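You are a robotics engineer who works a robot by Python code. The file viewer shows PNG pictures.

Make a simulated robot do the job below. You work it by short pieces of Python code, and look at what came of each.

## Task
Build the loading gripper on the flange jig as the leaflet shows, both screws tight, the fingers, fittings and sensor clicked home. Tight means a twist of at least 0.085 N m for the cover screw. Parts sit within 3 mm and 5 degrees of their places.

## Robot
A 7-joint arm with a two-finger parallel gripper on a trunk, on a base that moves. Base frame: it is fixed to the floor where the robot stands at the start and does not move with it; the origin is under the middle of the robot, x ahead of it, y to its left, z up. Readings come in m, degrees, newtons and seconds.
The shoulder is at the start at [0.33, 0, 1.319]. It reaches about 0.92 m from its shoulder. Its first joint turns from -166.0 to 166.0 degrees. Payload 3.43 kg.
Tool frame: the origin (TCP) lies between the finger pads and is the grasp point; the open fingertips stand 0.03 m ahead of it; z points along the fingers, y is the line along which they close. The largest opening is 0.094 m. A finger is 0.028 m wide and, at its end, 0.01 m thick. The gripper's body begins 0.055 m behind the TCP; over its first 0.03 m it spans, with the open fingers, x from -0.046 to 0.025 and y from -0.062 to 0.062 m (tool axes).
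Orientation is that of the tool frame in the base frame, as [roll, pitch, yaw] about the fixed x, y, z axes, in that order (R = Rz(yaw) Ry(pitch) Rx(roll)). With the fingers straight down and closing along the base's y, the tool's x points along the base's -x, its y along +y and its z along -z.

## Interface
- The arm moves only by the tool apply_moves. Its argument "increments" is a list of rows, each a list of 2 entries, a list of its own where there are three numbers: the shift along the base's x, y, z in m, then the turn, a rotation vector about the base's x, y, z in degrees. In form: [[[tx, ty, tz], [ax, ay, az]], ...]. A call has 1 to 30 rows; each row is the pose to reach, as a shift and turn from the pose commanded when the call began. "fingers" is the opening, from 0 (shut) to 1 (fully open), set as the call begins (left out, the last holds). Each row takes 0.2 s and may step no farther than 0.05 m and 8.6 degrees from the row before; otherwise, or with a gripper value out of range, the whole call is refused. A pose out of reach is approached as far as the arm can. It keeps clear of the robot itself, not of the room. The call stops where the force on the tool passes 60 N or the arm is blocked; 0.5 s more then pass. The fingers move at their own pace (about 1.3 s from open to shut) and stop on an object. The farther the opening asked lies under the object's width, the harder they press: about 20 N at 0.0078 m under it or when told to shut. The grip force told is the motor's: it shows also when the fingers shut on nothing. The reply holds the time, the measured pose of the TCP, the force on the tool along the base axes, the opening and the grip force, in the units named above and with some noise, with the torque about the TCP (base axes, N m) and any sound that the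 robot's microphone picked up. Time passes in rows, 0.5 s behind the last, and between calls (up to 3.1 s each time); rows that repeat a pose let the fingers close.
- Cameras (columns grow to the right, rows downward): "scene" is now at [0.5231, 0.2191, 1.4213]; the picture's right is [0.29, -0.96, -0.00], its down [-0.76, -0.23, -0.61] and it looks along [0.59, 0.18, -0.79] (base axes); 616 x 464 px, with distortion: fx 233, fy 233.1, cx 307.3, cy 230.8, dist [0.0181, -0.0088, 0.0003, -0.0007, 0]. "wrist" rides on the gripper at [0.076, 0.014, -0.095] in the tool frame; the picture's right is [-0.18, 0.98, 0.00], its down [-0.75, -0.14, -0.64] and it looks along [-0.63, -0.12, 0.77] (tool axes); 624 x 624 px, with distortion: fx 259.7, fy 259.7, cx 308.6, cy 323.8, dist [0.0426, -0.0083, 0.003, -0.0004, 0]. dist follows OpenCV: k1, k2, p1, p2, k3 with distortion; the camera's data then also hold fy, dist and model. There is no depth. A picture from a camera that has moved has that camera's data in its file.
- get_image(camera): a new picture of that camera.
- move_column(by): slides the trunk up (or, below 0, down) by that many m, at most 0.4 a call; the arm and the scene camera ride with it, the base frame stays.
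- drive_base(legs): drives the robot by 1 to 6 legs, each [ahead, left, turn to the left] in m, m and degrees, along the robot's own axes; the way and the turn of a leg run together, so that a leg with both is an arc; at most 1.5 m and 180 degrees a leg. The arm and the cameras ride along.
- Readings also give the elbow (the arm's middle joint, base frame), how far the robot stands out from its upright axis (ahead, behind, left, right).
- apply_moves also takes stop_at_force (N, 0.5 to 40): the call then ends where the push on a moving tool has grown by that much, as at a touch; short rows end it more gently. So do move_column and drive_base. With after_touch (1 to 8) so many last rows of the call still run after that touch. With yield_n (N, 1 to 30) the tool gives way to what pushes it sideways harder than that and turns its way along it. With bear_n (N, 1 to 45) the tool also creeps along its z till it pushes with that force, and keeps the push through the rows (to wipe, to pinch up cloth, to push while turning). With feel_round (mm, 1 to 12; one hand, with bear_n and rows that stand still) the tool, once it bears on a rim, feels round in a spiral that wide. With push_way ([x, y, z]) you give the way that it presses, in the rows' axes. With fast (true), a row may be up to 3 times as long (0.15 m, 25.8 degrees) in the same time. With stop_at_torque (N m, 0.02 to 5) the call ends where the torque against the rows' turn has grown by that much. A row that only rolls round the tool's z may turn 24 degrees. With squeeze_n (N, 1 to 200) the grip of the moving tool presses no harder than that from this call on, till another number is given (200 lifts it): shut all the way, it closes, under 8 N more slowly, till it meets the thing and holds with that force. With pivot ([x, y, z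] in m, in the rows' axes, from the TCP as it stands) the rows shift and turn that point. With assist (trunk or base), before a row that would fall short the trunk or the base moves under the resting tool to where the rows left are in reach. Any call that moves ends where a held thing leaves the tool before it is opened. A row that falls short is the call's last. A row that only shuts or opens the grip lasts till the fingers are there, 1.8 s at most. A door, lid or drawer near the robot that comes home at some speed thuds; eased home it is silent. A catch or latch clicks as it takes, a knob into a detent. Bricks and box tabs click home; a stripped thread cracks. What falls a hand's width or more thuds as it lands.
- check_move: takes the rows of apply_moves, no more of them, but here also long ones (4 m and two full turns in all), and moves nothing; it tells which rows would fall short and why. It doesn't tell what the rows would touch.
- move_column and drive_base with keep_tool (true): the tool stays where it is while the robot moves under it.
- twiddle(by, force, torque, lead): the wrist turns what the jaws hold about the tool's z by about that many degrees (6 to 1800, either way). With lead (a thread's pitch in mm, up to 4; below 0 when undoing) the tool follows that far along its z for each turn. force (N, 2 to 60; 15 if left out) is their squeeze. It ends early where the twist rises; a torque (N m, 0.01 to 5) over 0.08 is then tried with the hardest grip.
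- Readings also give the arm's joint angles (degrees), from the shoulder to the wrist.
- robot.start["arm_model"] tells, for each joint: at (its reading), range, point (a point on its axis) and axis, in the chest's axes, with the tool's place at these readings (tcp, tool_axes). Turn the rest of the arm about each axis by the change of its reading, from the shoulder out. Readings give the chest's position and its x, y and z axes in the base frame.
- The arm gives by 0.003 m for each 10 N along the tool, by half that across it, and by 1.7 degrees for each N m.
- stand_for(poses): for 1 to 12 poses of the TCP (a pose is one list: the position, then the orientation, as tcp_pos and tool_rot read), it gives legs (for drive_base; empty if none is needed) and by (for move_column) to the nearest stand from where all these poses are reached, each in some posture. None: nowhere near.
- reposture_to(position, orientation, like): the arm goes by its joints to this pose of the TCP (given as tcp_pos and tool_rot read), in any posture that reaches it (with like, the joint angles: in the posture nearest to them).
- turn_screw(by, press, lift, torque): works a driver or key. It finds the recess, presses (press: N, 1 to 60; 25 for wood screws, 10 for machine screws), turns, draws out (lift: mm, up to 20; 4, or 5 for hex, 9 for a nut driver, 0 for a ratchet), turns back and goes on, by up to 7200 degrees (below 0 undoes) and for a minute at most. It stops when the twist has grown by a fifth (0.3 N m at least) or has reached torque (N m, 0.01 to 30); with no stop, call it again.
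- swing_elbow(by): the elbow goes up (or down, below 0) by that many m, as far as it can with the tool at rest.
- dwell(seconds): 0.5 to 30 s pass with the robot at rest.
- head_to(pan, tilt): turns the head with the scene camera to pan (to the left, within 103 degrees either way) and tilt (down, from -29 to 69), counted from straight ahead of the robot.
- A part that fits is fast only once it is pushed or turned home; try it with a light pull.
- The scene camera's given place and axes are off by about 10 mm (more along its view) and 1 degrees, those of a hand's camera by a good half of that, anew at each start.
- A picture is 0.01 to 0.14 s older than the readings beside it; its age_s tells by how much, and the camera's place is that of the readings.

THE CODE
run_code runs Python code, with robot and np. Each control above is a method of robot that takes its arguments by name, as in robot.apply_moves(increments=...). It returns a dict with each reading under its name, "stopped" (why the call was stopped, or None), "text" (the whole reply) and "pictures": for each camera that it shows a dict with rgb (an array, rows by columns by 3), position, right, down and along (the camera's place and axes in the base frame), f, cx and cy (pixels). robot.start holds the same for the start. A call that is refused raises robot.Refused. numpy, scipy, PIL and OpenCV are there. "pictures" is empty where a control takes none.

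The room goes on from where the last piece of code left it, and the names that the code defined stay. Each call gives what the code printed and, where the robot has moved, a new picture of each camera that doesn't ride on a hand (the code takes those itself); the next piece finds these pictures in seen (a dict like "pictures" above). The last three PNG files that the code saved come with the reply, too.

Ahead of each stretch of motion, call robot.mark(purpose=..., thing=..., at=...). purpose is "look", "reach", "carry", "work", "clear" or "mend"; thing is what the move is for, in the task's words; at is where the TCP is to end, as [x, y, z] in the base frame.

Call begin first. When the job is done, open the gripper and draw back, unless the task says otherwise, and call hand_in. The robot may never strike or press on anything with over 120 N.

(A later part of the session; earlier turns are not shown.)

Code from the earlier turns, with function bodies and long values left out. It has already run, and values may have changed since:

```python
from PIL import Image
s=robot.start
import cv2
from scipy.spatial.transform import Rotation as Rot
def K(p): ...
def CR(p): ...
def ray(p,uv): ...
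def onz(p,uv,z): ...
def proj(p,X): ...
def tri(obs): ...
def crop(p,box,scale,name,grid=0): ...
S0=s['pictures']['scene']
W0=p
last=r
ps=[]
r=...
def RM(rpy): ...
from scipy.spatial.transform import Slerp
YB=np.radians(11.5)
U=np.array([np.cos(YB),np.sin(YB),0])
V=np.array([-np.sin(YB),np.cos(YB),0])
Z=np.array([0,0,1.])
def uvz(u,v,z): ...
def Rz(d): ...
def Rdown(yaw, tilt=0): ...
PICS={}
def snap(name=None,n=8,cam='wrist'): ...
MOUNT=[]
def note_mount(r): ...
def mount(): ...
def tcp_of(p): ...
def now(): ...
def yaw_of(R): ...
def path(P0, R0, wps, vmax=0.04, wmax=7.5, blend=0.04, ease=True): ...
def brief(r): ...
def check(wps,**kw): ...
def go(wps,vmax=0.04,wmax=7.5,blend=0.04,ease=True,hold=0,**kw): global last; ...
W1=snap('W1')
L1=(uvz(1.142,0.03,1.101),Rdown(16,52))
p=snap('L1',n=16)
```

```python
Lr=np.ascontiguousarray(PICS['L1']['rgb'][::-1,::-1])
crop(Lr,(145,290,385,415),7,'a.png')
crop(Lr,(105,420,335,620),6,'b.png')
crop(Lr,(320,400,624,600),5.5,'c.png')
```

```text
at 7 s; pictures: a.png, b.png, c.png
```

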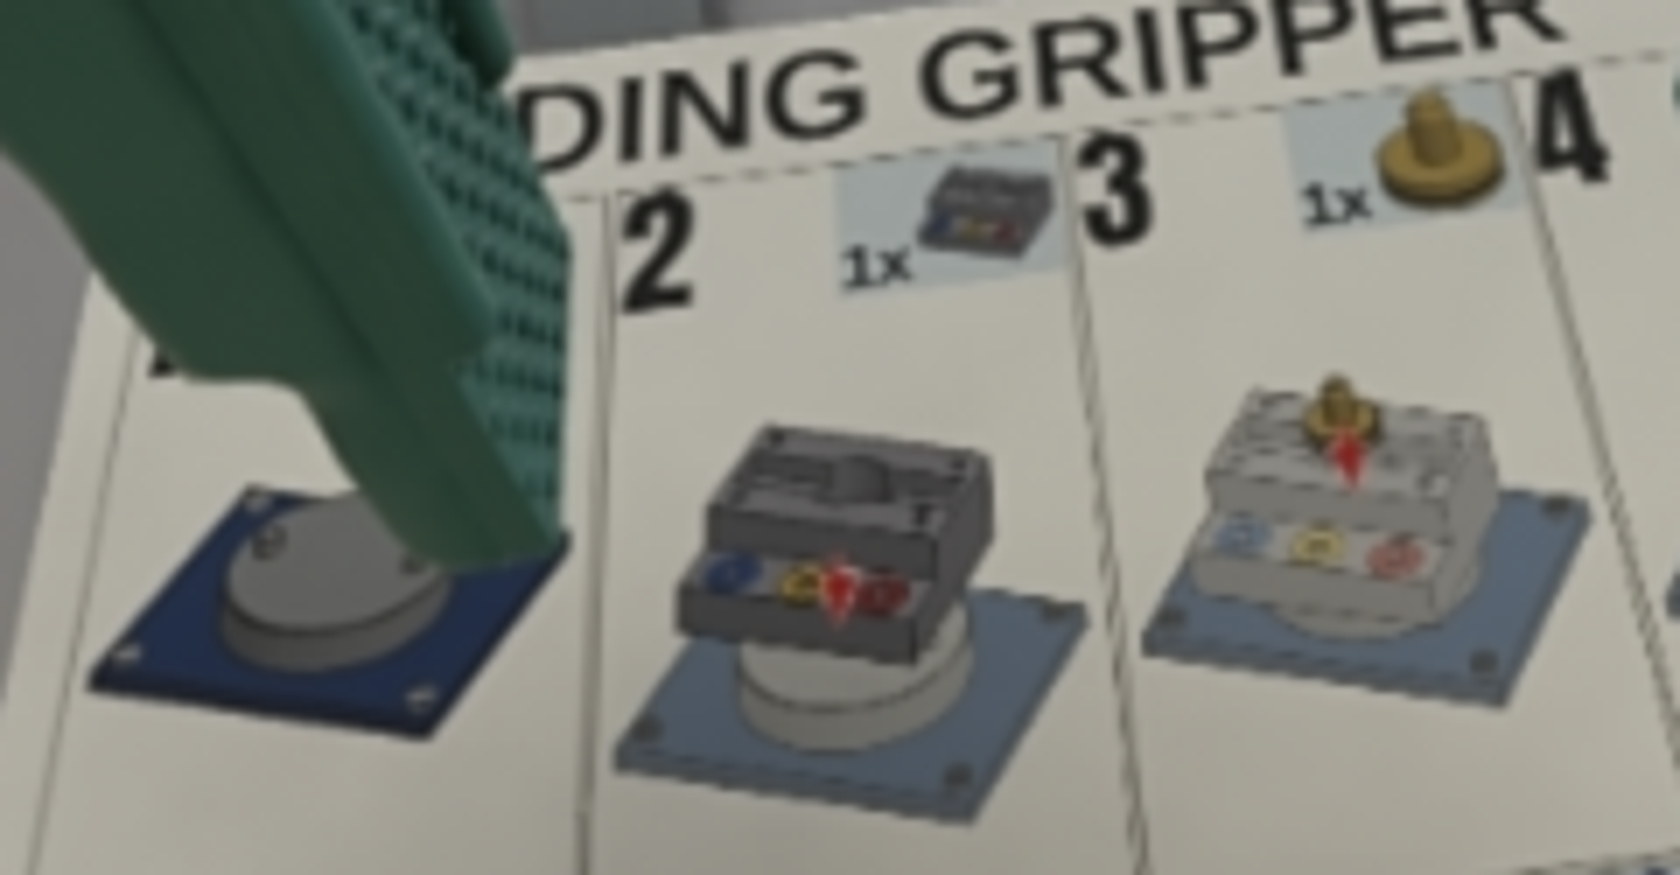

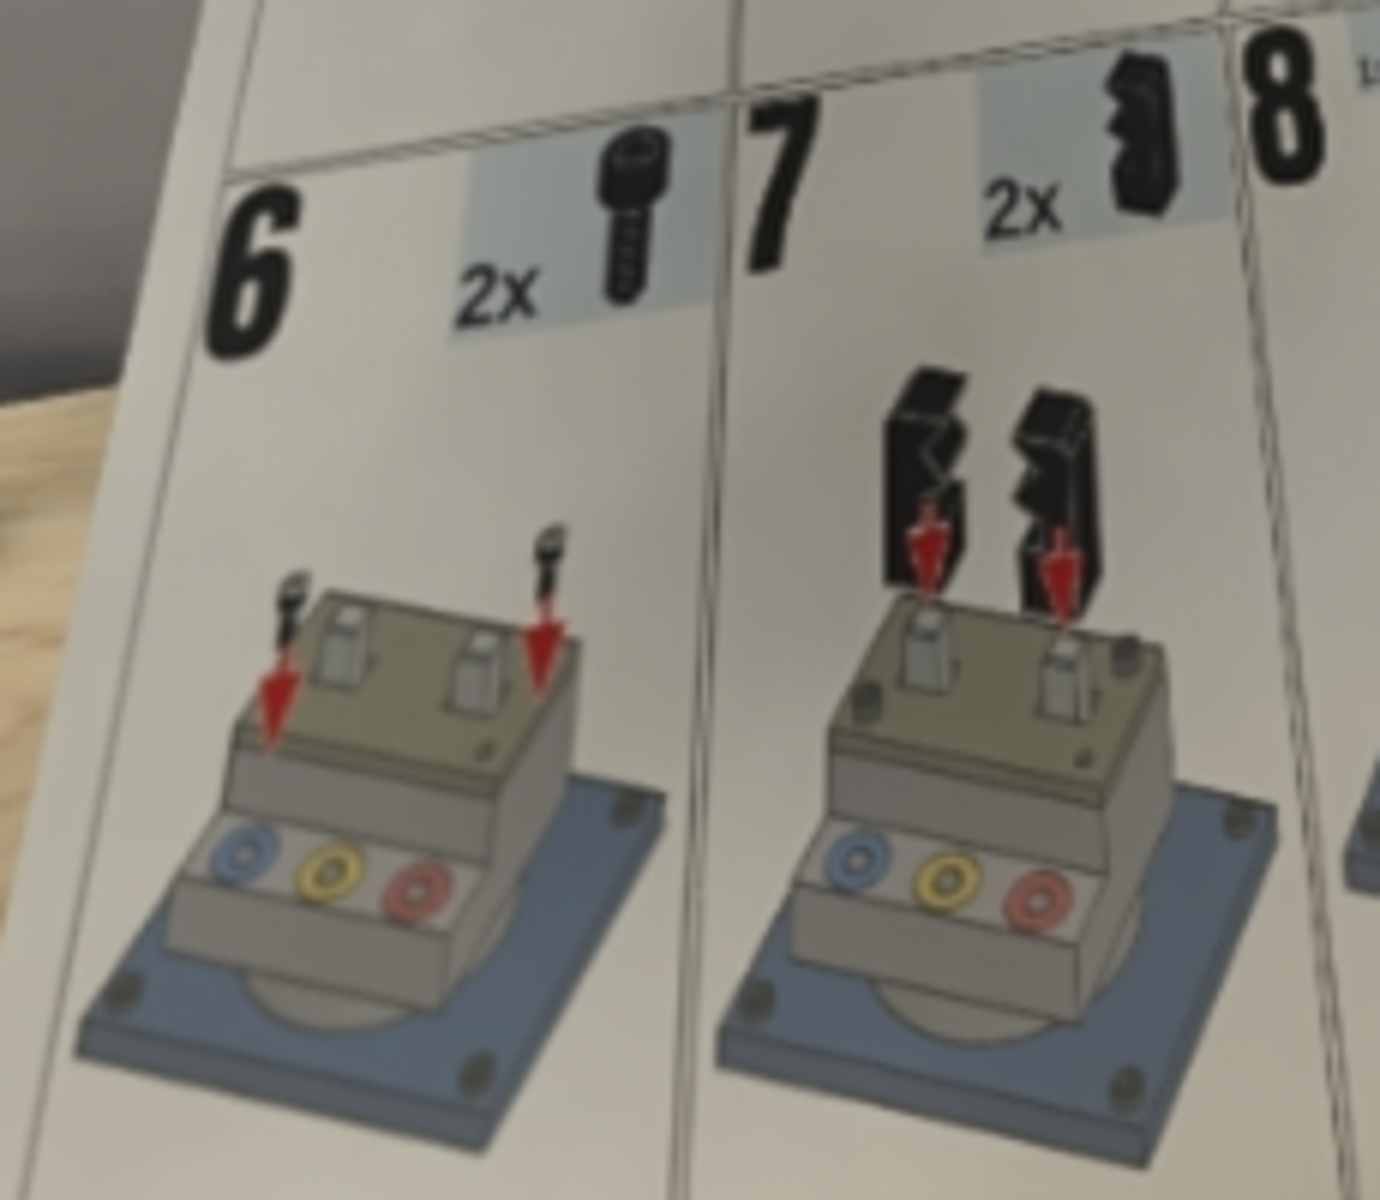

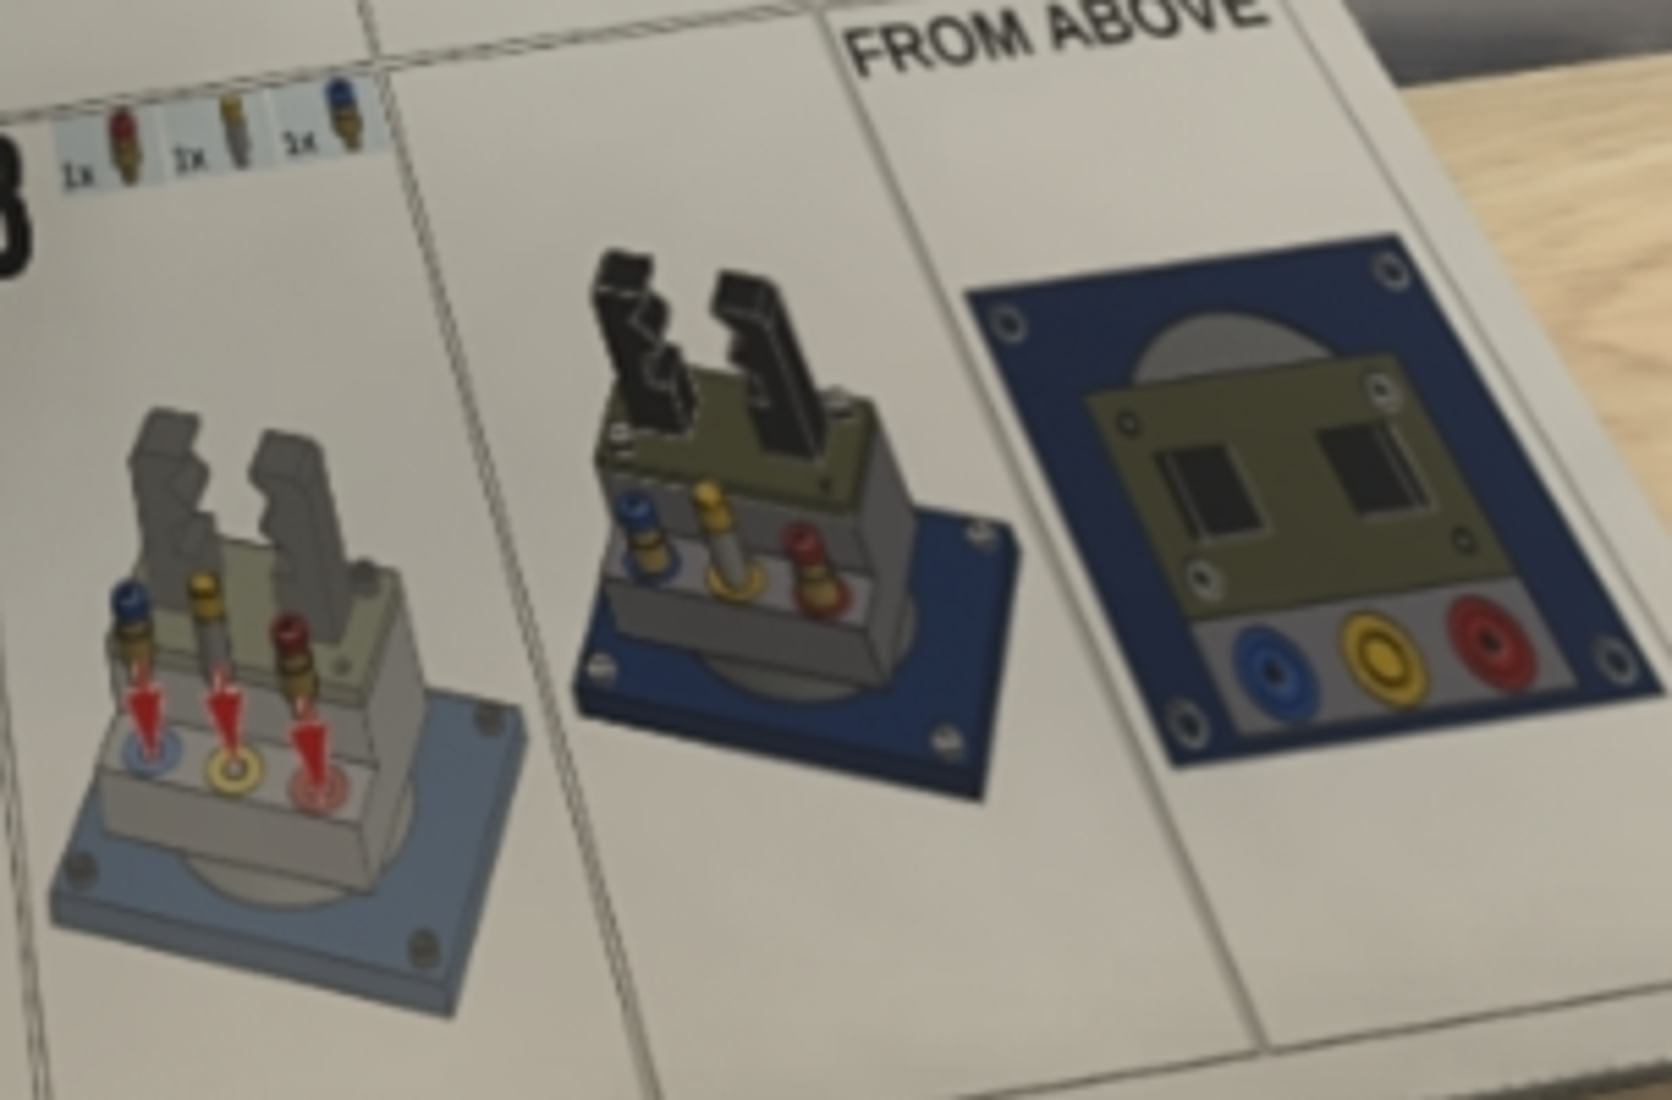

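```python
J1=(np.array([0.985,0.325,1.0]),Rdown(5,0))
check([J1])
robot.mark(purpose='reach',thing='housing (passing over the flange jig)',at=J1[0].tolist())
go([J1])
p=snap('J1',n=12)
Image.fromarray(p['rgb']).resize((1248,1248),Image.BICUBIC).save('a.png')
```

```text
9 every row is in reach
{'time_s': 8.7, 'tcp_pos': [0.987, 0.3244, 0.9966], 'tool_rot': [179.7, 0.1, -175.1], 'force': [0.3, -1.0, 0.5], 'ft_torque': [-0.02, 0.0, 0.02], 'finger_gap': 0.0939, 'grip_force': 0.1, 'joint angles': [-40.6, 86.3, 110.3, 127.6, -74.1, -76.7, -82.4], 'stopped': None}
  >> joints allow a turn about the tool's z of: [260.0, -110.0]
  at [0.9861 0.3249 0.9964] err mm [ 1.1053 -0.0989 -3.606 ] rot err [ 0.2648 -0.1354 -0.1348]
at 9 s; pictures: scene, a.png
```

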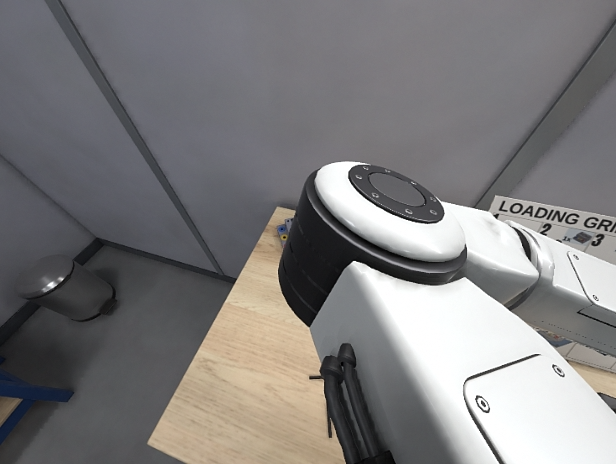

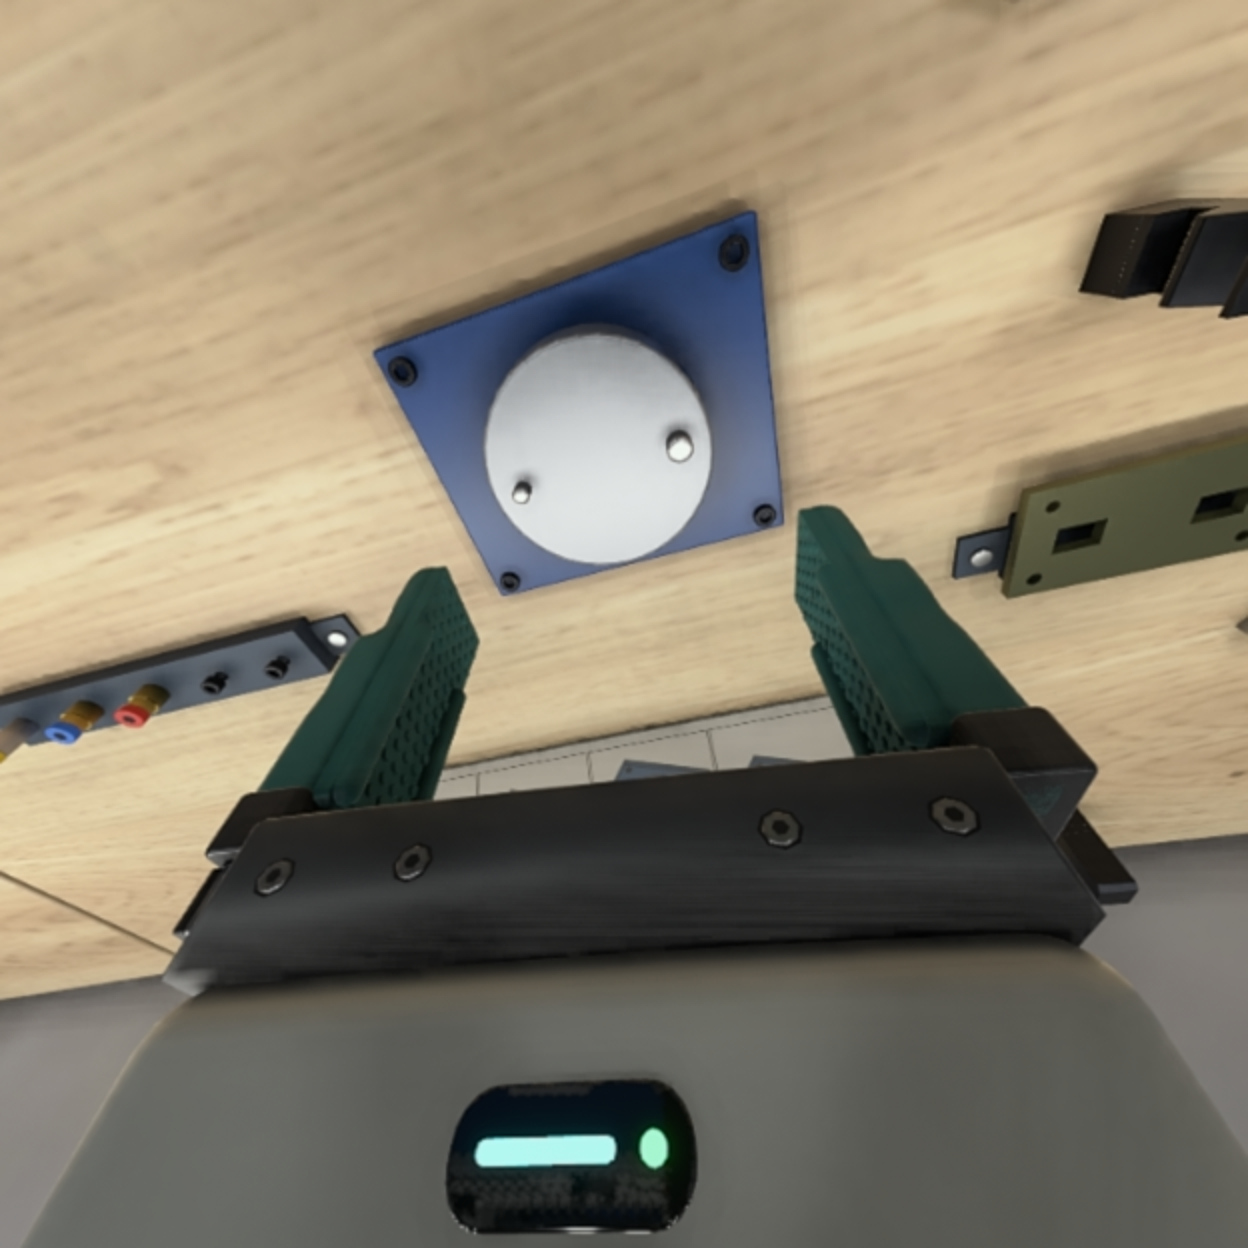

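```python
from scipy.optimize import least_squares
CAL={'w':np.zeros(6),'s':np.zeros(6)};ZT=0.865
def kind(p): return 'w' if p['rgb'].shape[0]==624 else 's'
def cal(p,c=None):
    c=CAL[kind(p)] if c is None else c
    R0=Rot.from_matrix(CR(p)).as_matrix();R=R0@Rot.from_rotvec(c[3:]).as_matrix()
    q=dict(p);q['position']=p['position']+R0@c[:3];q['right'],q['down'],q['along']=R.T;return q
def C(n): return cal(PICS[n])
def handmask():
    m=np.ones((624,624),np.uint8)
    cv2.fillPoly(m,[np.array([(0,624),(70,490),(95,400),(128,385),(170,312),(205,278),(230,278),(246,320),(228,395),(400,375),(390,300),(393,247),(422,247),(445,273),(462,275),(520,348),(555,380),(575,445),(560,480),(624,570),(624,624)])],0)
    return m
HM=handmask()
def ortho(p,z,x0,x1,y0,y1,res,mask=True):
    # picture seen from above: up = +x, left = +y
    xs=np.arange(x1,x0,-res);ys=np.arange(y1,y0,-res)
    X,Y=np.meshgrid(xs,ys,indexing='ij');P=np.stack([X,Y,np.full_like(X,z)],-1).reshape(-1,3)
    c=(P-p['position'])@CR(p);ok=c[:,2]>0.02;zz=np.where(ok,c[:,2],1)
    a=c[:,0]/zz;b=c[:,1]/zz;r2=a*a+b*b;ok&=r2<3.2
    k1,k2,p1,p2,k3=p['dist'];f=1+k1*r2+k2*r2*r2
    u=(a*f+2*p1*a*b+p2*(r2+2*a*a))*p['f']+p['cx'];v=(b*f+p1*(r2+2*b*b)+2*p2*a*b)*p['fy']+p['cy']
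    u=np.where(ok,u,-10).reshape(X.shape).astype(np.float32);v=np.where(ok,v,-10).reshape(X.shape).astype(np.float32)
    im=cv2.remap(p['rgb'],u,v,cv2.INTER_CUBIC)
    m=cv2.remap(HM if (kind(p)=='w' and mask) else np.ones(p['rgb'].shape[:2],np.uint8),u,v,cv2.INTER_NEAREST)
    return im,m,xs,ys
ims=[ortho(C(n),ZT,0.7,1.4,-0.1,1.0,0.001) for n in('W1','J1','S1','S0')]
a=np.vstack([np.hstack([ims[0][0]*ims[0][1][...,None],ims[1][0]*ims[1][1][...,None]]),np.hstack([ims[2][0],ims[3][0]])])
Image.fromarray(a).save('a.png')
```

```text
at 9 s; pictures: none, as the robot has not moved
```

View /workdir/runs/start0/a.png

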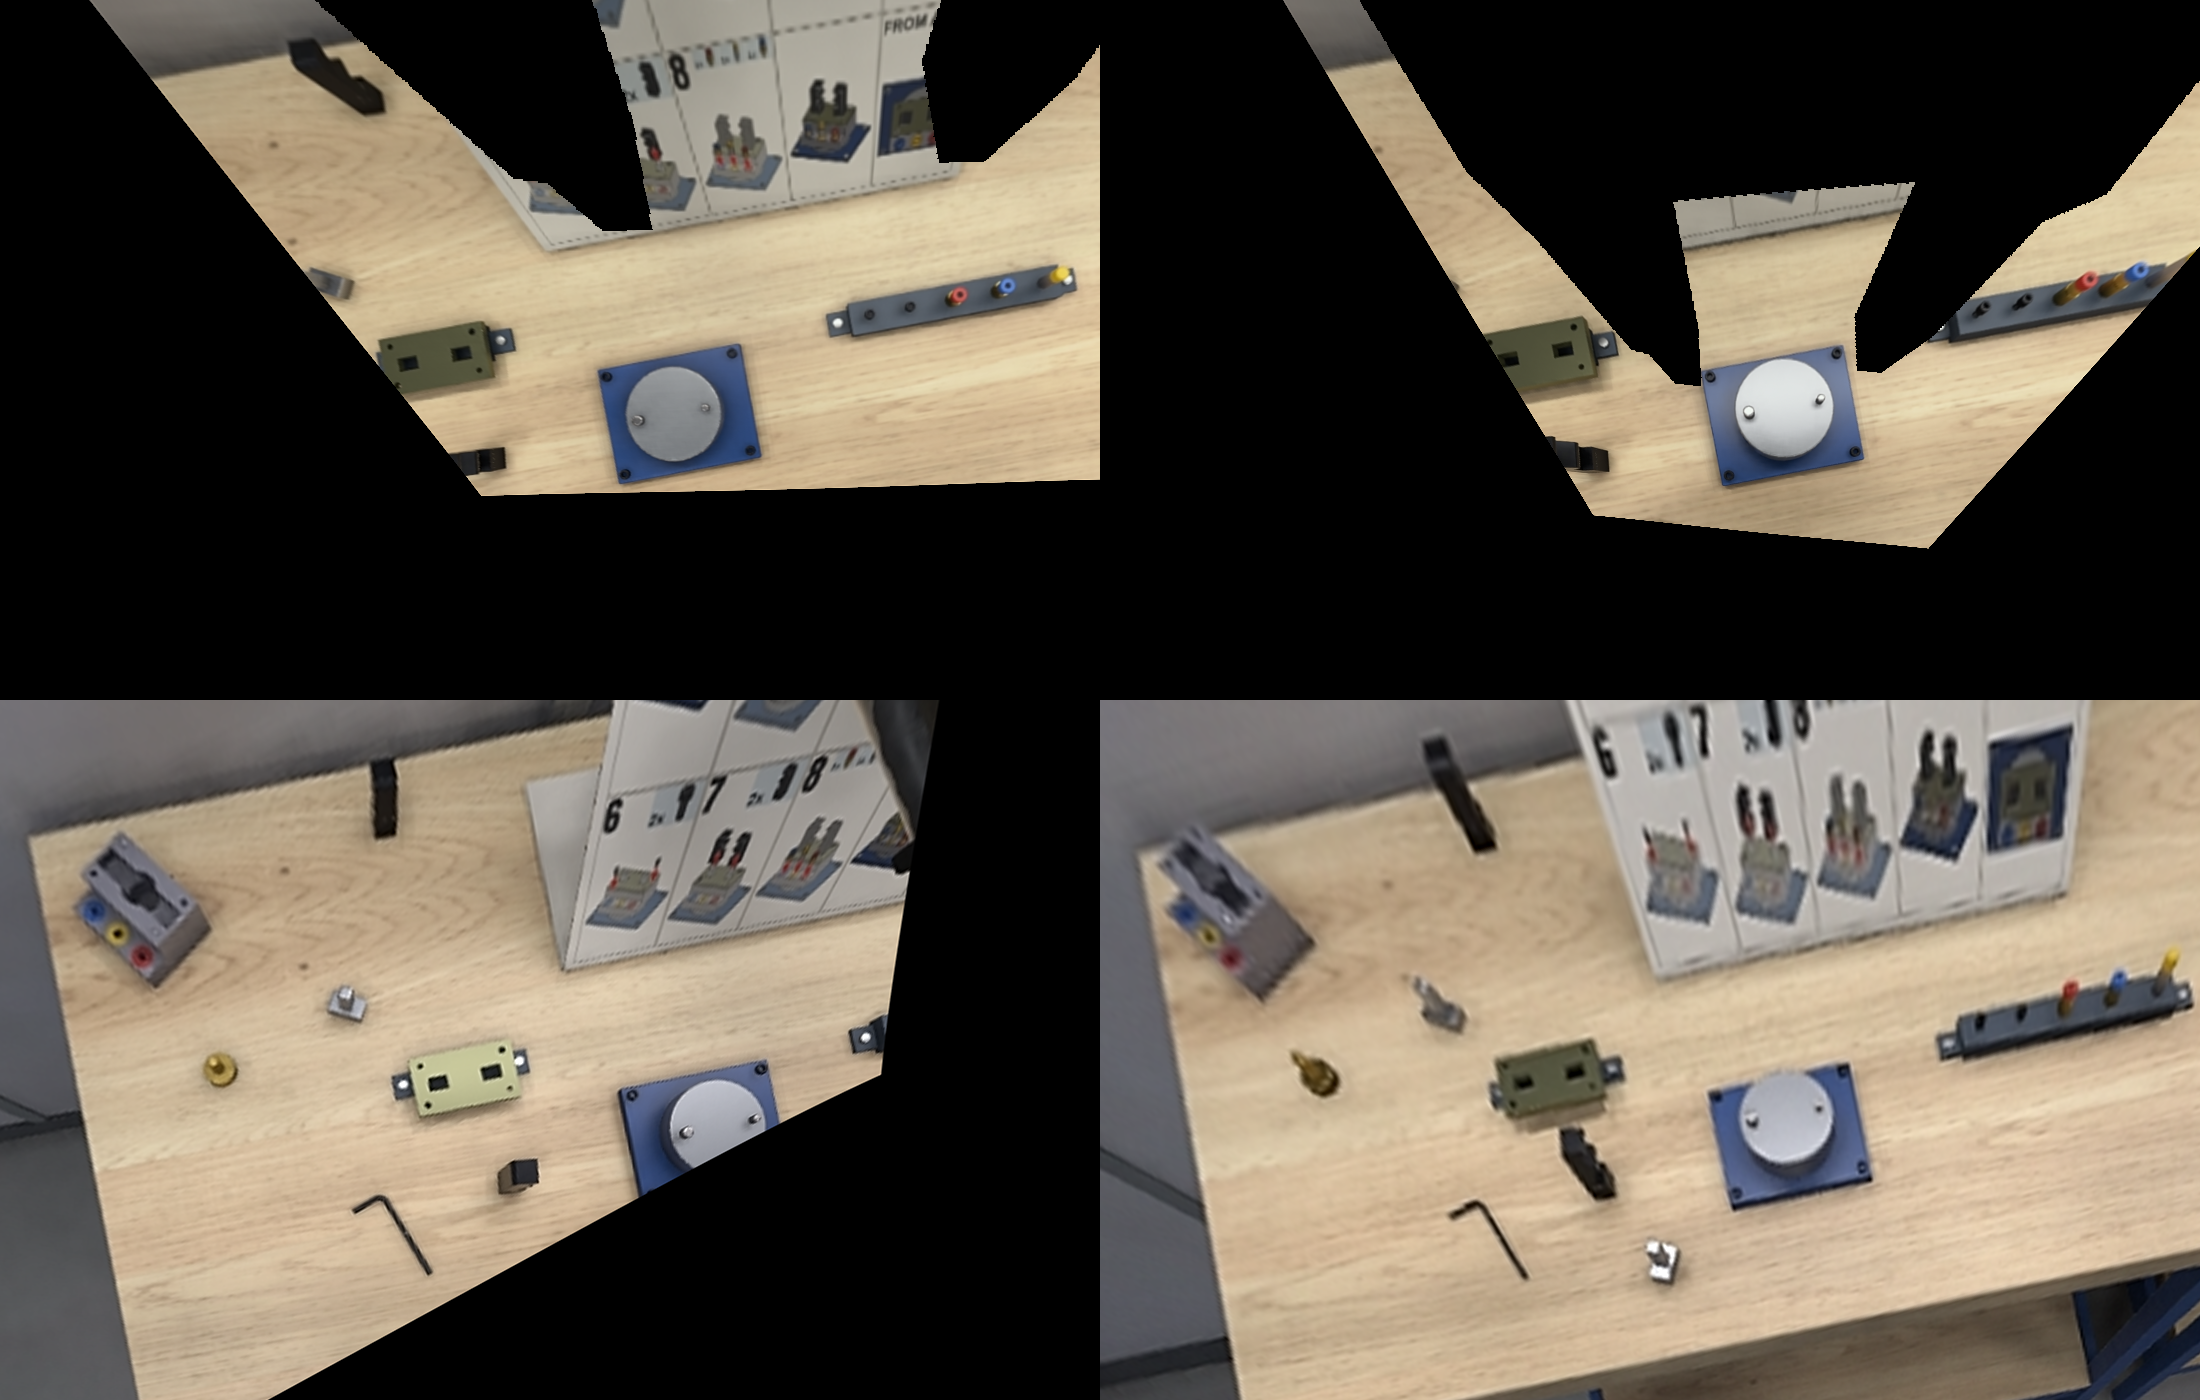

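```python
def woodmask(im):
    h=cv2.cvtColor(cv2.GaussianBlur(im,(0,0),1),cv2.COLOR_RGB2HSV)
    return ((h[...,0]>=8)&(h[...,0]<=24)&(h[...,1]>35)&(h[...,1]<135)&(h[...,2]>110)).astype(np.uint8)
BOX=(0.68,1.42,-0.35,1.0);RES=0.001
def prep(n):
    p=C(n);im,m,xs,ys=ortho(p,ZT,*BOX,RES)
    X,Y=np.meshgrid(xs,ys,indexing='ij');uu=X*U[0]+Y*U[1];vv=X*V[0]+Y*V[1]
    m=m&woodmask(im)&((uu>0.84)&(uu<1.41)&(vv<0.68)&(vv>-0.45))
    d=np.sqrt((X-p['position'][0])**2+(Y-p['position'][1])**2+(ZT-p['position'][2])**2);hh=p['position'][2]-ZT
    gsd=d*d/hh/p['f']*((np.stack([X,Y,X*0+ZT],-1)-p['position'])@p['along']/d)
    m=cv2.erode(m.astype(np.uint8),np.ones((9,9),np.uint8))
    g=np.log(cv2.cvtColor(im,cv2.COLOR_RGB2GRAY).astype(np.float32)+1)
    mf=m.astype(np.float32)
    def bl(sg): return cv2.GaussianBlur(g*mf,(0,0),sg)/(cv2.GaussianBlur(mf,(0,0),sg)+1e-4)
    return dict(g=((bl(1.0)-bl(5))*mf).astype(np.float32),m=m,gsd=gsd,p=p,xs=xs,ys=ys)
def match(a,b,A,B,sr=12,h=20,step=20,thr=0.6,gmax=0.0035):
    out=[];H,W=A['m'].shape
    both=cv2.erode(A['m']&B['m'],np.ones((2*h+1,2*h+1),np.uint8))
    for i in range(h+sr,H-h-sr,step):
        for j in range(h+sr,W-h-sr,step):
            if not both[i,j] or max(A['gsd'][i,j],B['gsd'][i,j])>gmax: continue
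            r=cv2.matchTemplate(B['g'][i-h-sr:i+h+sr+1,j-h-sr:j+h+sr+1],A['g'][i-h:i+h+1,j-h:j+h+1],cv2.TM_CCOEFF_NORMED)
            k,l=np.unravel_index(r.argmax(),r.shape)
            if r[k,l]<thr or min(k,l)<1 or max(k,l)>2*sr-1: continue
            q=r[k-1:k+2,l-1:l+2];g=np.array([q[2,1]-q[0,1],q[1,2]-q[1,0]])/2
            Hs=-np.array([[q[2,1]+q[0,1]-2*q[1,1],(q[2,2]+q[0,0]-q[0,2]-q[2,0])/4],[0,q[1,2]+q[1,0]-2*q[1,1]]]);Hs[1,0]=Hs[0,1]
            e,vec=np.linalg.eigh(Hs)
            if e[0]<=0.002: continue
            o=np.linalg.solve(Hs,g)
            if abs(o).max()>1.2: continue
            Xa=np.array([A['xs'][i],A['ys'][j],ZT]);Xb=Xa-RES*np.array([k-sr+o[0],l-sr+o[1],0])
            Wt=(vec*np.sqrt(e/(1.02-r[k,l])))@vec.T/RES*1.0/max(1,max(A['gsd'][i,j],B['gsd'][i,j])/0.0015)
            def dirc(P,X): d=(X-P['position'])@CR(P);return d/np.linalg.norm(d)
            out.append((a,b,dirc(A['p'],Xa),dirc(B['p'],Xb),Wt,Xa))
    return out
def allmatch(names,**kw):
    D={n:prep(n) for n in names};M=[]
    for i,a in enumerate(names):
        for b in names[i+1:]:
            m=match(a,b,D[a],D[b],**kw)
            if len(m)>=3: M.append((a,b,np.array([x[2] for x in m]),np.array([x[3] for x in m]),np.array([x[4] for x in m])))
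    return M
PTS={}  # name -> {pic:(u,v)}
def BA(M,posesig=(0.0003,0.0005),loose=(),verbose=True):
    global ZT
    names=sorted({m[0] for m in M}|{m[1] for m in M}|{n for o in PTS.values() for n in o})
    def cams(x):
        out={}
        for i,n in enumerate(names):
            p=PICS[n];c=(x[:6] if kind(p)=='w' else x[6:12])+x[13+6*i:19+6*i];out[n]=cal(p,c)
        return out
    nrm={(k,n):np.r_[cv2.undistortPoints(np.array([[uv]],float),K(PICS[n]),np.array(PICS[n]['dist'],float))[0,0],1] for k,o in PTS.items() for n,uv in o.items()}
    def res(x,parts=False):
        cs=cams(x);r=[]
        for a,b,da,db,Wt in M:
            def hit(p,d): d=d@CR(p).T;return (p['position']+d*((x[12]-p['position'][2])/d[:,2])[:,None])[:,:2]
            e=hit(cs[a],da)-hit(cs[b],db);r.append(np.einsum('nij,nj->ni',Wt,e).ravel())
        for k,o in PTS.items():
            A=np.zeros((3,3));bb=np.zeros(3)
            for n in o:
                p=cs[n];d=CR(p)@nrm[k,n];d/=np.linalg.norm(d);w=1/np.sum((p['position']-[1.0,0.4,0.88])**2) if 0 else 1.;Mx=(np.eye(3)-np.outer(d,d))*w;A+=Mx;bb+=Mx@p['position']
            X=np.linalg.solve(A,bb);e=[]
            for n in o:
                c=(X-cs[n]['position'])@CR(cs[n]);e+=list((c[:2]/c[2]-nrm[k,n][:2])*260/0.5)
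            r.append(np.array(e))
        if parts: return r
        pr=[x[:3]/0.004,x[3:6]/0.008,x[6:9]/0.008,x[9:12]/0.015]
        for i,n in enumerate(names):
            f=10 if (n in loose) else 1
            pr+=[x[13+6*i:16+6*i]/posesig[0]/f,x[16+6*i:19+6*i]/posesig[1]/f]
        return np.concatenate(r+pr)
    x0=np.r_[CAL['w'],CAL['s'],ZT,np.zeros(6*len(names))]
    o=least_squares(res,x0,loss='soft_l1',x_scale=0.001);x=o.x
    cov=np.linalg.inv(o.jac.T@o.jac);sd=np.sqrt(np.diag(cov))
    CAL['w']=x[:6].copy();CAL['s']=x[6:12].copy();ZT=x[12]
    print('wrist mm',x[:3]*1e3,'+-',sd[:3]*1e3,'deg',np.degrees(x[3:6]),'+-',np.degrees(sd[3:6]));print('scene',x[6:9]*1e3,np.degrees(x[9:12]));print('ZT',ZT,sd[12])
    if verbose:
        rr=res(x,True)
        for m,e in zip(M,rr): print(m[0],m[1],len(m[2]),'med',round(float(np.median(abs(e))),2))
        for k,e in zip(PTS,rr[len(M):]): print(k,np.round(e*0.5,1))
        for i,n in enumerate(names): print(n,x[13+6*i:16+6*i]*1e3,np.degrees(x[16+6*i:19+6*i]))
    return cams(x)
PTS['boltFR']={'W1':(353.5,56),'J1':(200.7,185.3),'W0':(596,293.8)}
PTS['boltFL']={'W1':(473.5,26),'J1':(366.7,126)}
PTS['boltBL']={'W1':(454.3,139.8),'J1':(382,257.2),'S1':(464.5,396.5)}
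PTS['boltBR']={'W1':(356.7,158.8),'J1':(254.8,290.3),'S1':(541,421.5)}
PTS['covR']={'W1':(519.8,172.7),'J1':(490.5,278.7),'S1':(409.5,348.3)}
PTS['strL']={'W1':(281.3,182),'J1':(168.2,319),'W0':(519.5,345),'S1':(604.3,435)}
BA([],verbose=True)
import time;t=time.time()
M=allmatch(['W0','W1','J1','L1','S0','S1'],sr=14,gmax=0.005);print(time.time()-t)
cs=BA(M)
```

```text
Traceback (most recent call last):
  File "code13", line 90, in <module>
    BA([],verbose=True)
    ~~^^^^^^^^^^^^^^^^^
  File "code13", line 75, in BA
    cov=np.linalg.inv(o.jac.T@o.jac);sd=np.sqrt(np.diag(cov))
numpy.linalg.LinAlgError: Singular matrix
at 9 s; pictures: none, as the robot has not moved
```

```python
def BA(M,posesig=(0.0003,0.0005),loose=(),verbose=True):
    global ZT
    names=sorted({m[0] for m in M}|{m[1] for m in M}|{n for o in PTS.values() for n in o})
    def cams(x):
        out={}
        for i,n in enumerate(names):
            p=PICS[n];c=(x[:6] if kind(p)=='w' else x[6:12])+x[13+6*i:19+6*i];out[n]=cal(p,c)
        return out
    nrm={(k,n):np.r_[cv2.undistortPoints(np.array([[uv]],float),K(PICS[n]),np.array(PICS[n]['dist'],float))[0,0],1] for k,o in PTS.items() for n,uv in o.items()}
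    def res(x,parts=False):
        cs=cams(x);r=[]
        for a,b,da,db,Wt in M:
            def hit(p,d): d=d@CR(p).T;return (p['position']+d*((x[12]-p['position'][2])/d[:,2])[:,None])[:,:2]
            e=hit(cs[a],da)-hit(cs[b],db);r.append(np.einsum('nij,nj->ni',Wt,e).ravel())
        for k,o in PTS.items():
            A=np.zeros((3,3));bb=np.zeros(3)
            for n in o:
                p=cs[n];d=CR(p)@nrm[k,n];d/=np.linalg.norm(d);Mx=(np.eye(3)-np.outer(d,d));A+=Mx;bb+=Mx@p['position']
            X=np.linalg.solve(A,bb);A=np.zeros((3,3));bb=np.zeros(3)
            for n in o:
                p=cs[n];d=CR(p)@nrm[k,n];d/=np.linalg.norm(d);Mx=(np.eye(3)-np.outer(d,d))/np.sum((X-p['position'])**2);A+=Mx;bb+=Mx@p['position']
            X=np.linalg.solve(A,bb);e=[]
            for n in o:
                c=(X-cs[n]['position'])@CR(cs[n]);e+=list((c[:2]/c[2]-nrm[k,n][:2])*260/0.5)
            r.append(np.array(e))
        if parts: return r
        pr=[x[:3]/0.004,x[3:6]/0.008,x[6:9]/0.008,x[9:12]/0.015,[(x[12]-0.865)/0.02]]
        for i,n in enumerate(names):
            f=10 if (n in loose) else 1
            pr+=[x[13+6*i:16+6*i]/posesig[0]/f,x[16+6*i:19+6*i]/posesig[1]/f]
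        return np.concatenate(r+pr)
    x0=np.r_[CAL['w'],CAL['s'],ZT,np.zeros(6*len(names))]
    o=least_squares(res,x0,loss='soft_l1',f_scale=1.5,x_scale=0.001,max_nfev=40);x=o.x
    cov=np.linalg.pinv(o.jac.T@o.jac);sd=np.sqrt(np.diag(cov))
    CAL['w']=x[:6].copy();CAL['s']=x[6:12].copy();ZT=x[12]
    print('wrist mm',x[:3]*1e3,'+-',sd[:3]*1e3,'deg',np.degrees(x[3:6]),'+-',np.degrees(sd[3:6]));print('scene',x[6:9]*1e3,np.degrees(x[9:12]));print('ZT',ZT,sd[12])
    if verbose:
        rr=res(x,True)
        for m,e in zip(M,rr): print(m[0],m[1],len(m[2]),'med',round(float(np.median(abs(e))),2))
        for k,e in zip(PTS,rr[len(M):]): print(k,np.round(e*0.5,1))
        for i,n in enumerate(names): print(n,x[13+6*i:16+6*i]*1e3,np.degrees(x[16+6*i:19+6*i]))
    return cams(x)
import time
cs=BA([],verbose=True)
for k,o in PTS.items(): print(k,tri([(cs[n],uv) for n,uv in o.items()])[0])
t=time.time()
M=allmatch(['W0','W1','J1','L1','S0','S1'],sr=14,gmax=0.005);print(time.time()-t)
cs=BA(M)
```

```text
wrist mm [ 1.0565 -1.226  -3.0097] +- [3.4849 3.5633 4.1631] deg [ 0.3169  0.0417 -0.4285] +- [0.2131 0.133  0.1348]
scene [ 1.6661 -2.4166 12.8368] [ 1.3292 -0.415   0.6799]
ZT 0.865 0.020000000000000243
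boltFR [-0.2 -0.2  0.1  0.1  0.2 -0.1]
boltFL [ 0.1  0.2 -0.  -0.1]
boltBL [-0.  -0.1  0.  -0.1  0.1 -0.2]
boltBR [ 0.1  0.2 -0.1 -0.  -0.1  0.1]
covR [-0.2  0.1  0.1 -0.   0.   0. ]
strL [-0.1 -0.4  0.2  0.1 -0.3  0.3 -0.   0. ]
J1 [0.0617 0.0438 0.0145] [-0.0022  0.0055 -0.003 ]
S1 [ 0.0023 -0.0033  0.0123] [ 0.001  -0.0004  0.0007]
W0 [-0.0107  0.0213 -0.0051] [-0.002  -0.0007  0.0018]
W1 [-0.0448 -0.0726 -0.0246] [ 0.0054 -0.0046 -0.0002]
boltFR [0.9446 0.248  0.8715]
boltFL [0.9202 0.3712 0.8717]
boltBL [1.0163 0.3903 0.8711]
boltBR [1.0401 0.2669 0.8714]
covR [1.0525 0.4983 0.8657]
strL [1.0718 0.1623 0.8651]
3.0460028648376465
wrist mm [ 1.2923 -0.2807 -3.7135] +- [2.579  1.5279 0.6804] deg [ 0.312  -0.0897 -0.6147] +- [0.0593 0.0491 0.0536]
scene [ 0.8237 -6.2756 16.0358] [ 0.7482 -0.2856  0.4237]
ZT 0.8601711599369135 0.0009858537729852523
W0 W1 52 med 0.04
W0 J1 35 med 0.04
W0 S0 104 med 0.05
W0 S1 20 med 0.03
W1 J1 81 med 0.06
W1 L1 4 med 0.04
W1 S0 159 med 0.04
W1 S1 137 med 0.05
J1 S0 59 med 0.05
J1 S1 32 med 0.07
L1 S1 4 med 0.03
S0 S1 111 med 0.04
boltFR [-0.3  0.2  0.1 -0.2  0.2  0.5]
boltFL [ 0.3  0.6 -0.1 -0.2]
boltBL [ 0.3  0.1 -0.2  0.  -0.1  0.1]
boltBR [ 0.3  0.4 -0.3  0.  -0.6  0.5]
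covR [ 0.2  0.1 -0.1 -0.  -0.   0.1]
strL [-0.1 -0.2  0.1 -0.1 -0.1  1.2 -0.9  0.4]
J1 [-0.0403  0.0744  0.0714] [-0.0034  0.0032 -0.0009]
L1 [-0.0129 -0.0122  0.0004] [ 0.0006 -0.0007 -0.0011]
S0 [ 0.0031 -0.0044 -0.0067] [-0.0027  0.0012  0.0013]
S1 [-0.002  -0.0035  0.0203] [ 0.0034 -0.0015 -0.0009]
W0 [-0.0252 -0.002   0.0228] [-0.0018 -0.0051 -0.0047]
W1 [ 0.087  -0.0614 -0.1151] [0.0058 0.0022 0.0049]
at 9 s; pictures: none, as the robot has not moved
```

```python
def scaleM(M,f): return [(a,b,c,d,e*f) for a,b,c,d,e in M]
cs=BA(scaleM(M,10),verbose=False)
def T(**o): 
    X,e=tri([(C(n),uv) for n,uv in o.items()]);return X,np.abs(e).max()
def OZ(n,uv,z): return onz(C(n),uv,z)
for n,uv in dict(a=(284,218.3),b=(302,213.5),c=(312,238.6),d=(293.3,243.3)).items(): print(n,OZ('S1',uv,ZT+0.04))
print('bottom',OZ('S1',(312,246.5),ZT),OZ('S1',(284.7,254),ZT))
print('red',T(S1=(286.3,244),S0=(193.8,161.2)),'blue',T(S1=(281,227),S0=(190,153)))
print('pinion',OZ('S1',(289,288.7),ZT+.006),'rackA',OZ('S1',(345.5,291),ZT+0.008),'rackB',OZ('S0',(266,250.5),ZT+0.008))
print('fingA',OZ('S1',(381.3,247.5),ZT),'fingB',OZ('S0',(256.5,227),ZT))
print('pinBig',T(W1=(443,94.7),J1=(339.7,223.7),S1=(494,436)),'pinSmall',T(W1=(384.7,107.7),J1=(260.3,247),S1=(533.5,450)))
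print('sensor',OZ('W1',(138,211),ZT+0.05))
H0=np.array([1.2,0.865,0.9])
print(robot.stand_for(poses=[[1.2,0.865,0.895,180,0,133],[1.2,0.865,0.99,180,0,133]]))
print(robot.stand_for(poses=[[1.2,0.865,0.895,180,0,133],[1.2,0.865,0.99,180,0,133],[1.12,-0.05,0.92,180,0,-168],[1.29,0.62,0.92,180,0,-168],[0.86,0.44,0.9,180,0,-168],[0.98,0.32,0.93,180,0,-168]]))
check([(np.array([1.1,0.62,1.02]),Rdown(-20)),(np.array([1.2,0.865,1.0]),Rdown(-47)),(np.array([1.2,0.865,0.91]),Rdown(-47))])
```

```text
wrist mm [ 4.255  -0.7653 -3.9079] +- [2.529  1.0447 0.5513] deg [ 0.2583 -0.1042 -0.6636] +- [0.0222 0.0341 0.0405]
scene [-2.0598 -7.1256 16.684 ] [ 0.7208 -0.2702  0.3691]
ZT 0.8599819061599526 0.0006776727932319039
a [1.2152 0.9134 0.9   ]
b [1.2569 0.8762 0.9   ]
c [1.1884 0.8062 0.9   ]
d [1.1506 0.8433 0.9   ]
bottom [1.1898 0.8066 0.86  ] [1.1309 0.8623 0.86  ]
red (array([1.1533, 0.8687, 0.8767]), np.float64(0.2)) blue (array([1.1991, 0.9162, 0.8755]), np.float64(0.0))
pinion [1.0457 0.7956 0.866 ] rackA [1.1062 0.6689 0.868 ] rackB [0.853 0.444 0.868]
fingA [1.2805 0.6307 0.86  ] fingB [0.9299 0.509  0.86  ]
pinBig (array([0.9748, 0.3525, 0.8946]), np.float64(0.4)) pinSmall (array([0.9878, 0.2901, 0.8901]), np.float64(2.0))
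sensor [ 1.109  -0.0328  0.91  ]
{'stopped': None, 'text': 'legs: [[0.15, 0.15, 0.0]]\nby: 0.0', 'legs': [[0.15, 0.15, 0.0]], 'by': 0.0, 'pictures': {}}
{'stopped': None, 'text': 'legs: [[0.075, 0.075, 0.0]]\nby: 0.0', 'legs': [[0.075, 0.075, 0.0]], 'by': 0.0, 'pictures': {}}
19 would fall short: row 16, 17, 18, 19 (row 16: joint 4 at its end (1 is at the shoulder); short by 0.014 m and 1.0 degrees; the last pose is in reach with the trunk moved by -0.1 m; with assist the robot looks for a place from which the rows are in reach)
at 9 s; pictures: scene
```

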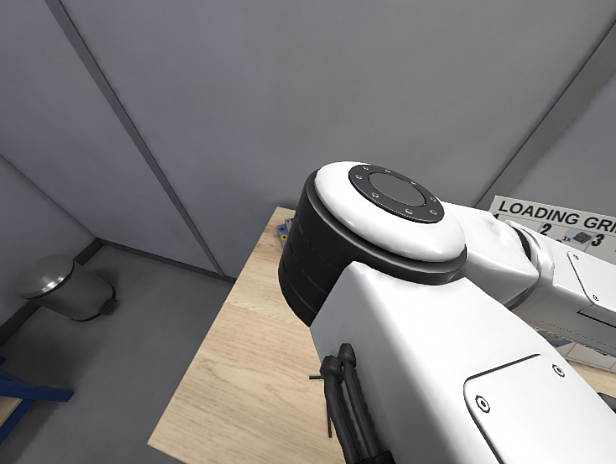

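```python
robot.mark(purpose='reach',thing='housing',at=[1.2,0.865,1.0])
r=robot.drive_base(legs=[[0.03,0.09,0]]);brief(r);print(r['chest position'],r['robot x, y, heading']);note_mount(r)
p=snap('J2',n=10)
A1=(np.array([1.09,0.67,1.01]),Rdown(-18))
check([A1,(np.array([1.2,0.865,1.0]),Rdown(-47)),(np.array([1.2,0.865,0.90]),Rdown(-47))])
go([A1])
p=snap('A1',n=10)
Image.fromarray(np.hstack([PICS['J2']['rgb'],p['rgb']])).resize((1872,936),Image.BICUBIC).save('a.png')
```

```text
{'time_s': 9.7, 'tcp_pos': [0.9985, 0.4199, 0.9975], 'tool_rot': [179.8, 0.1, -175.0], 'force': [-0.1, -0.1, -0.7], 'ft_torque': [0.02, 0.01, -0.01], 'finger_gap': 0.0939, 'grip_force': 0.0, 'joint angles': [-40.6, 86.3, 110.3, 127.6, -74.1, -76.7, -82.4], 'stopped': None}
[0.7048, 0.4624, 1.3263] [0.3813, 0.3898, 12.1]
17 every row is in reach
{'time_s': 12.7, 'tcp_pos': [1.0894, 0.6706, 1.0123], 'tool_rot': [-179.8, 0.0, 162.1], 'force': [-0.2, 0.0, -1.0], 'ft_torque': [-0.02, 0.01, 0.03], 'finger_gap': 0.0939, 'grip_force': 0.1, 'joint angles': [-68.9, 81.2, 99.1, 101.5, -79.7, -82.9, -4.0], 'stopped': None}
  >> joints allow a turn about the tool's z of: [40.0, -180.0]
  at [1.0894 0.6696 1.0114] err mm [-0.5893 -0.4392  1.4468] rot err [-0.289   0.0428  0.2666]
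at 13 s; pictures: scene, a.png
```

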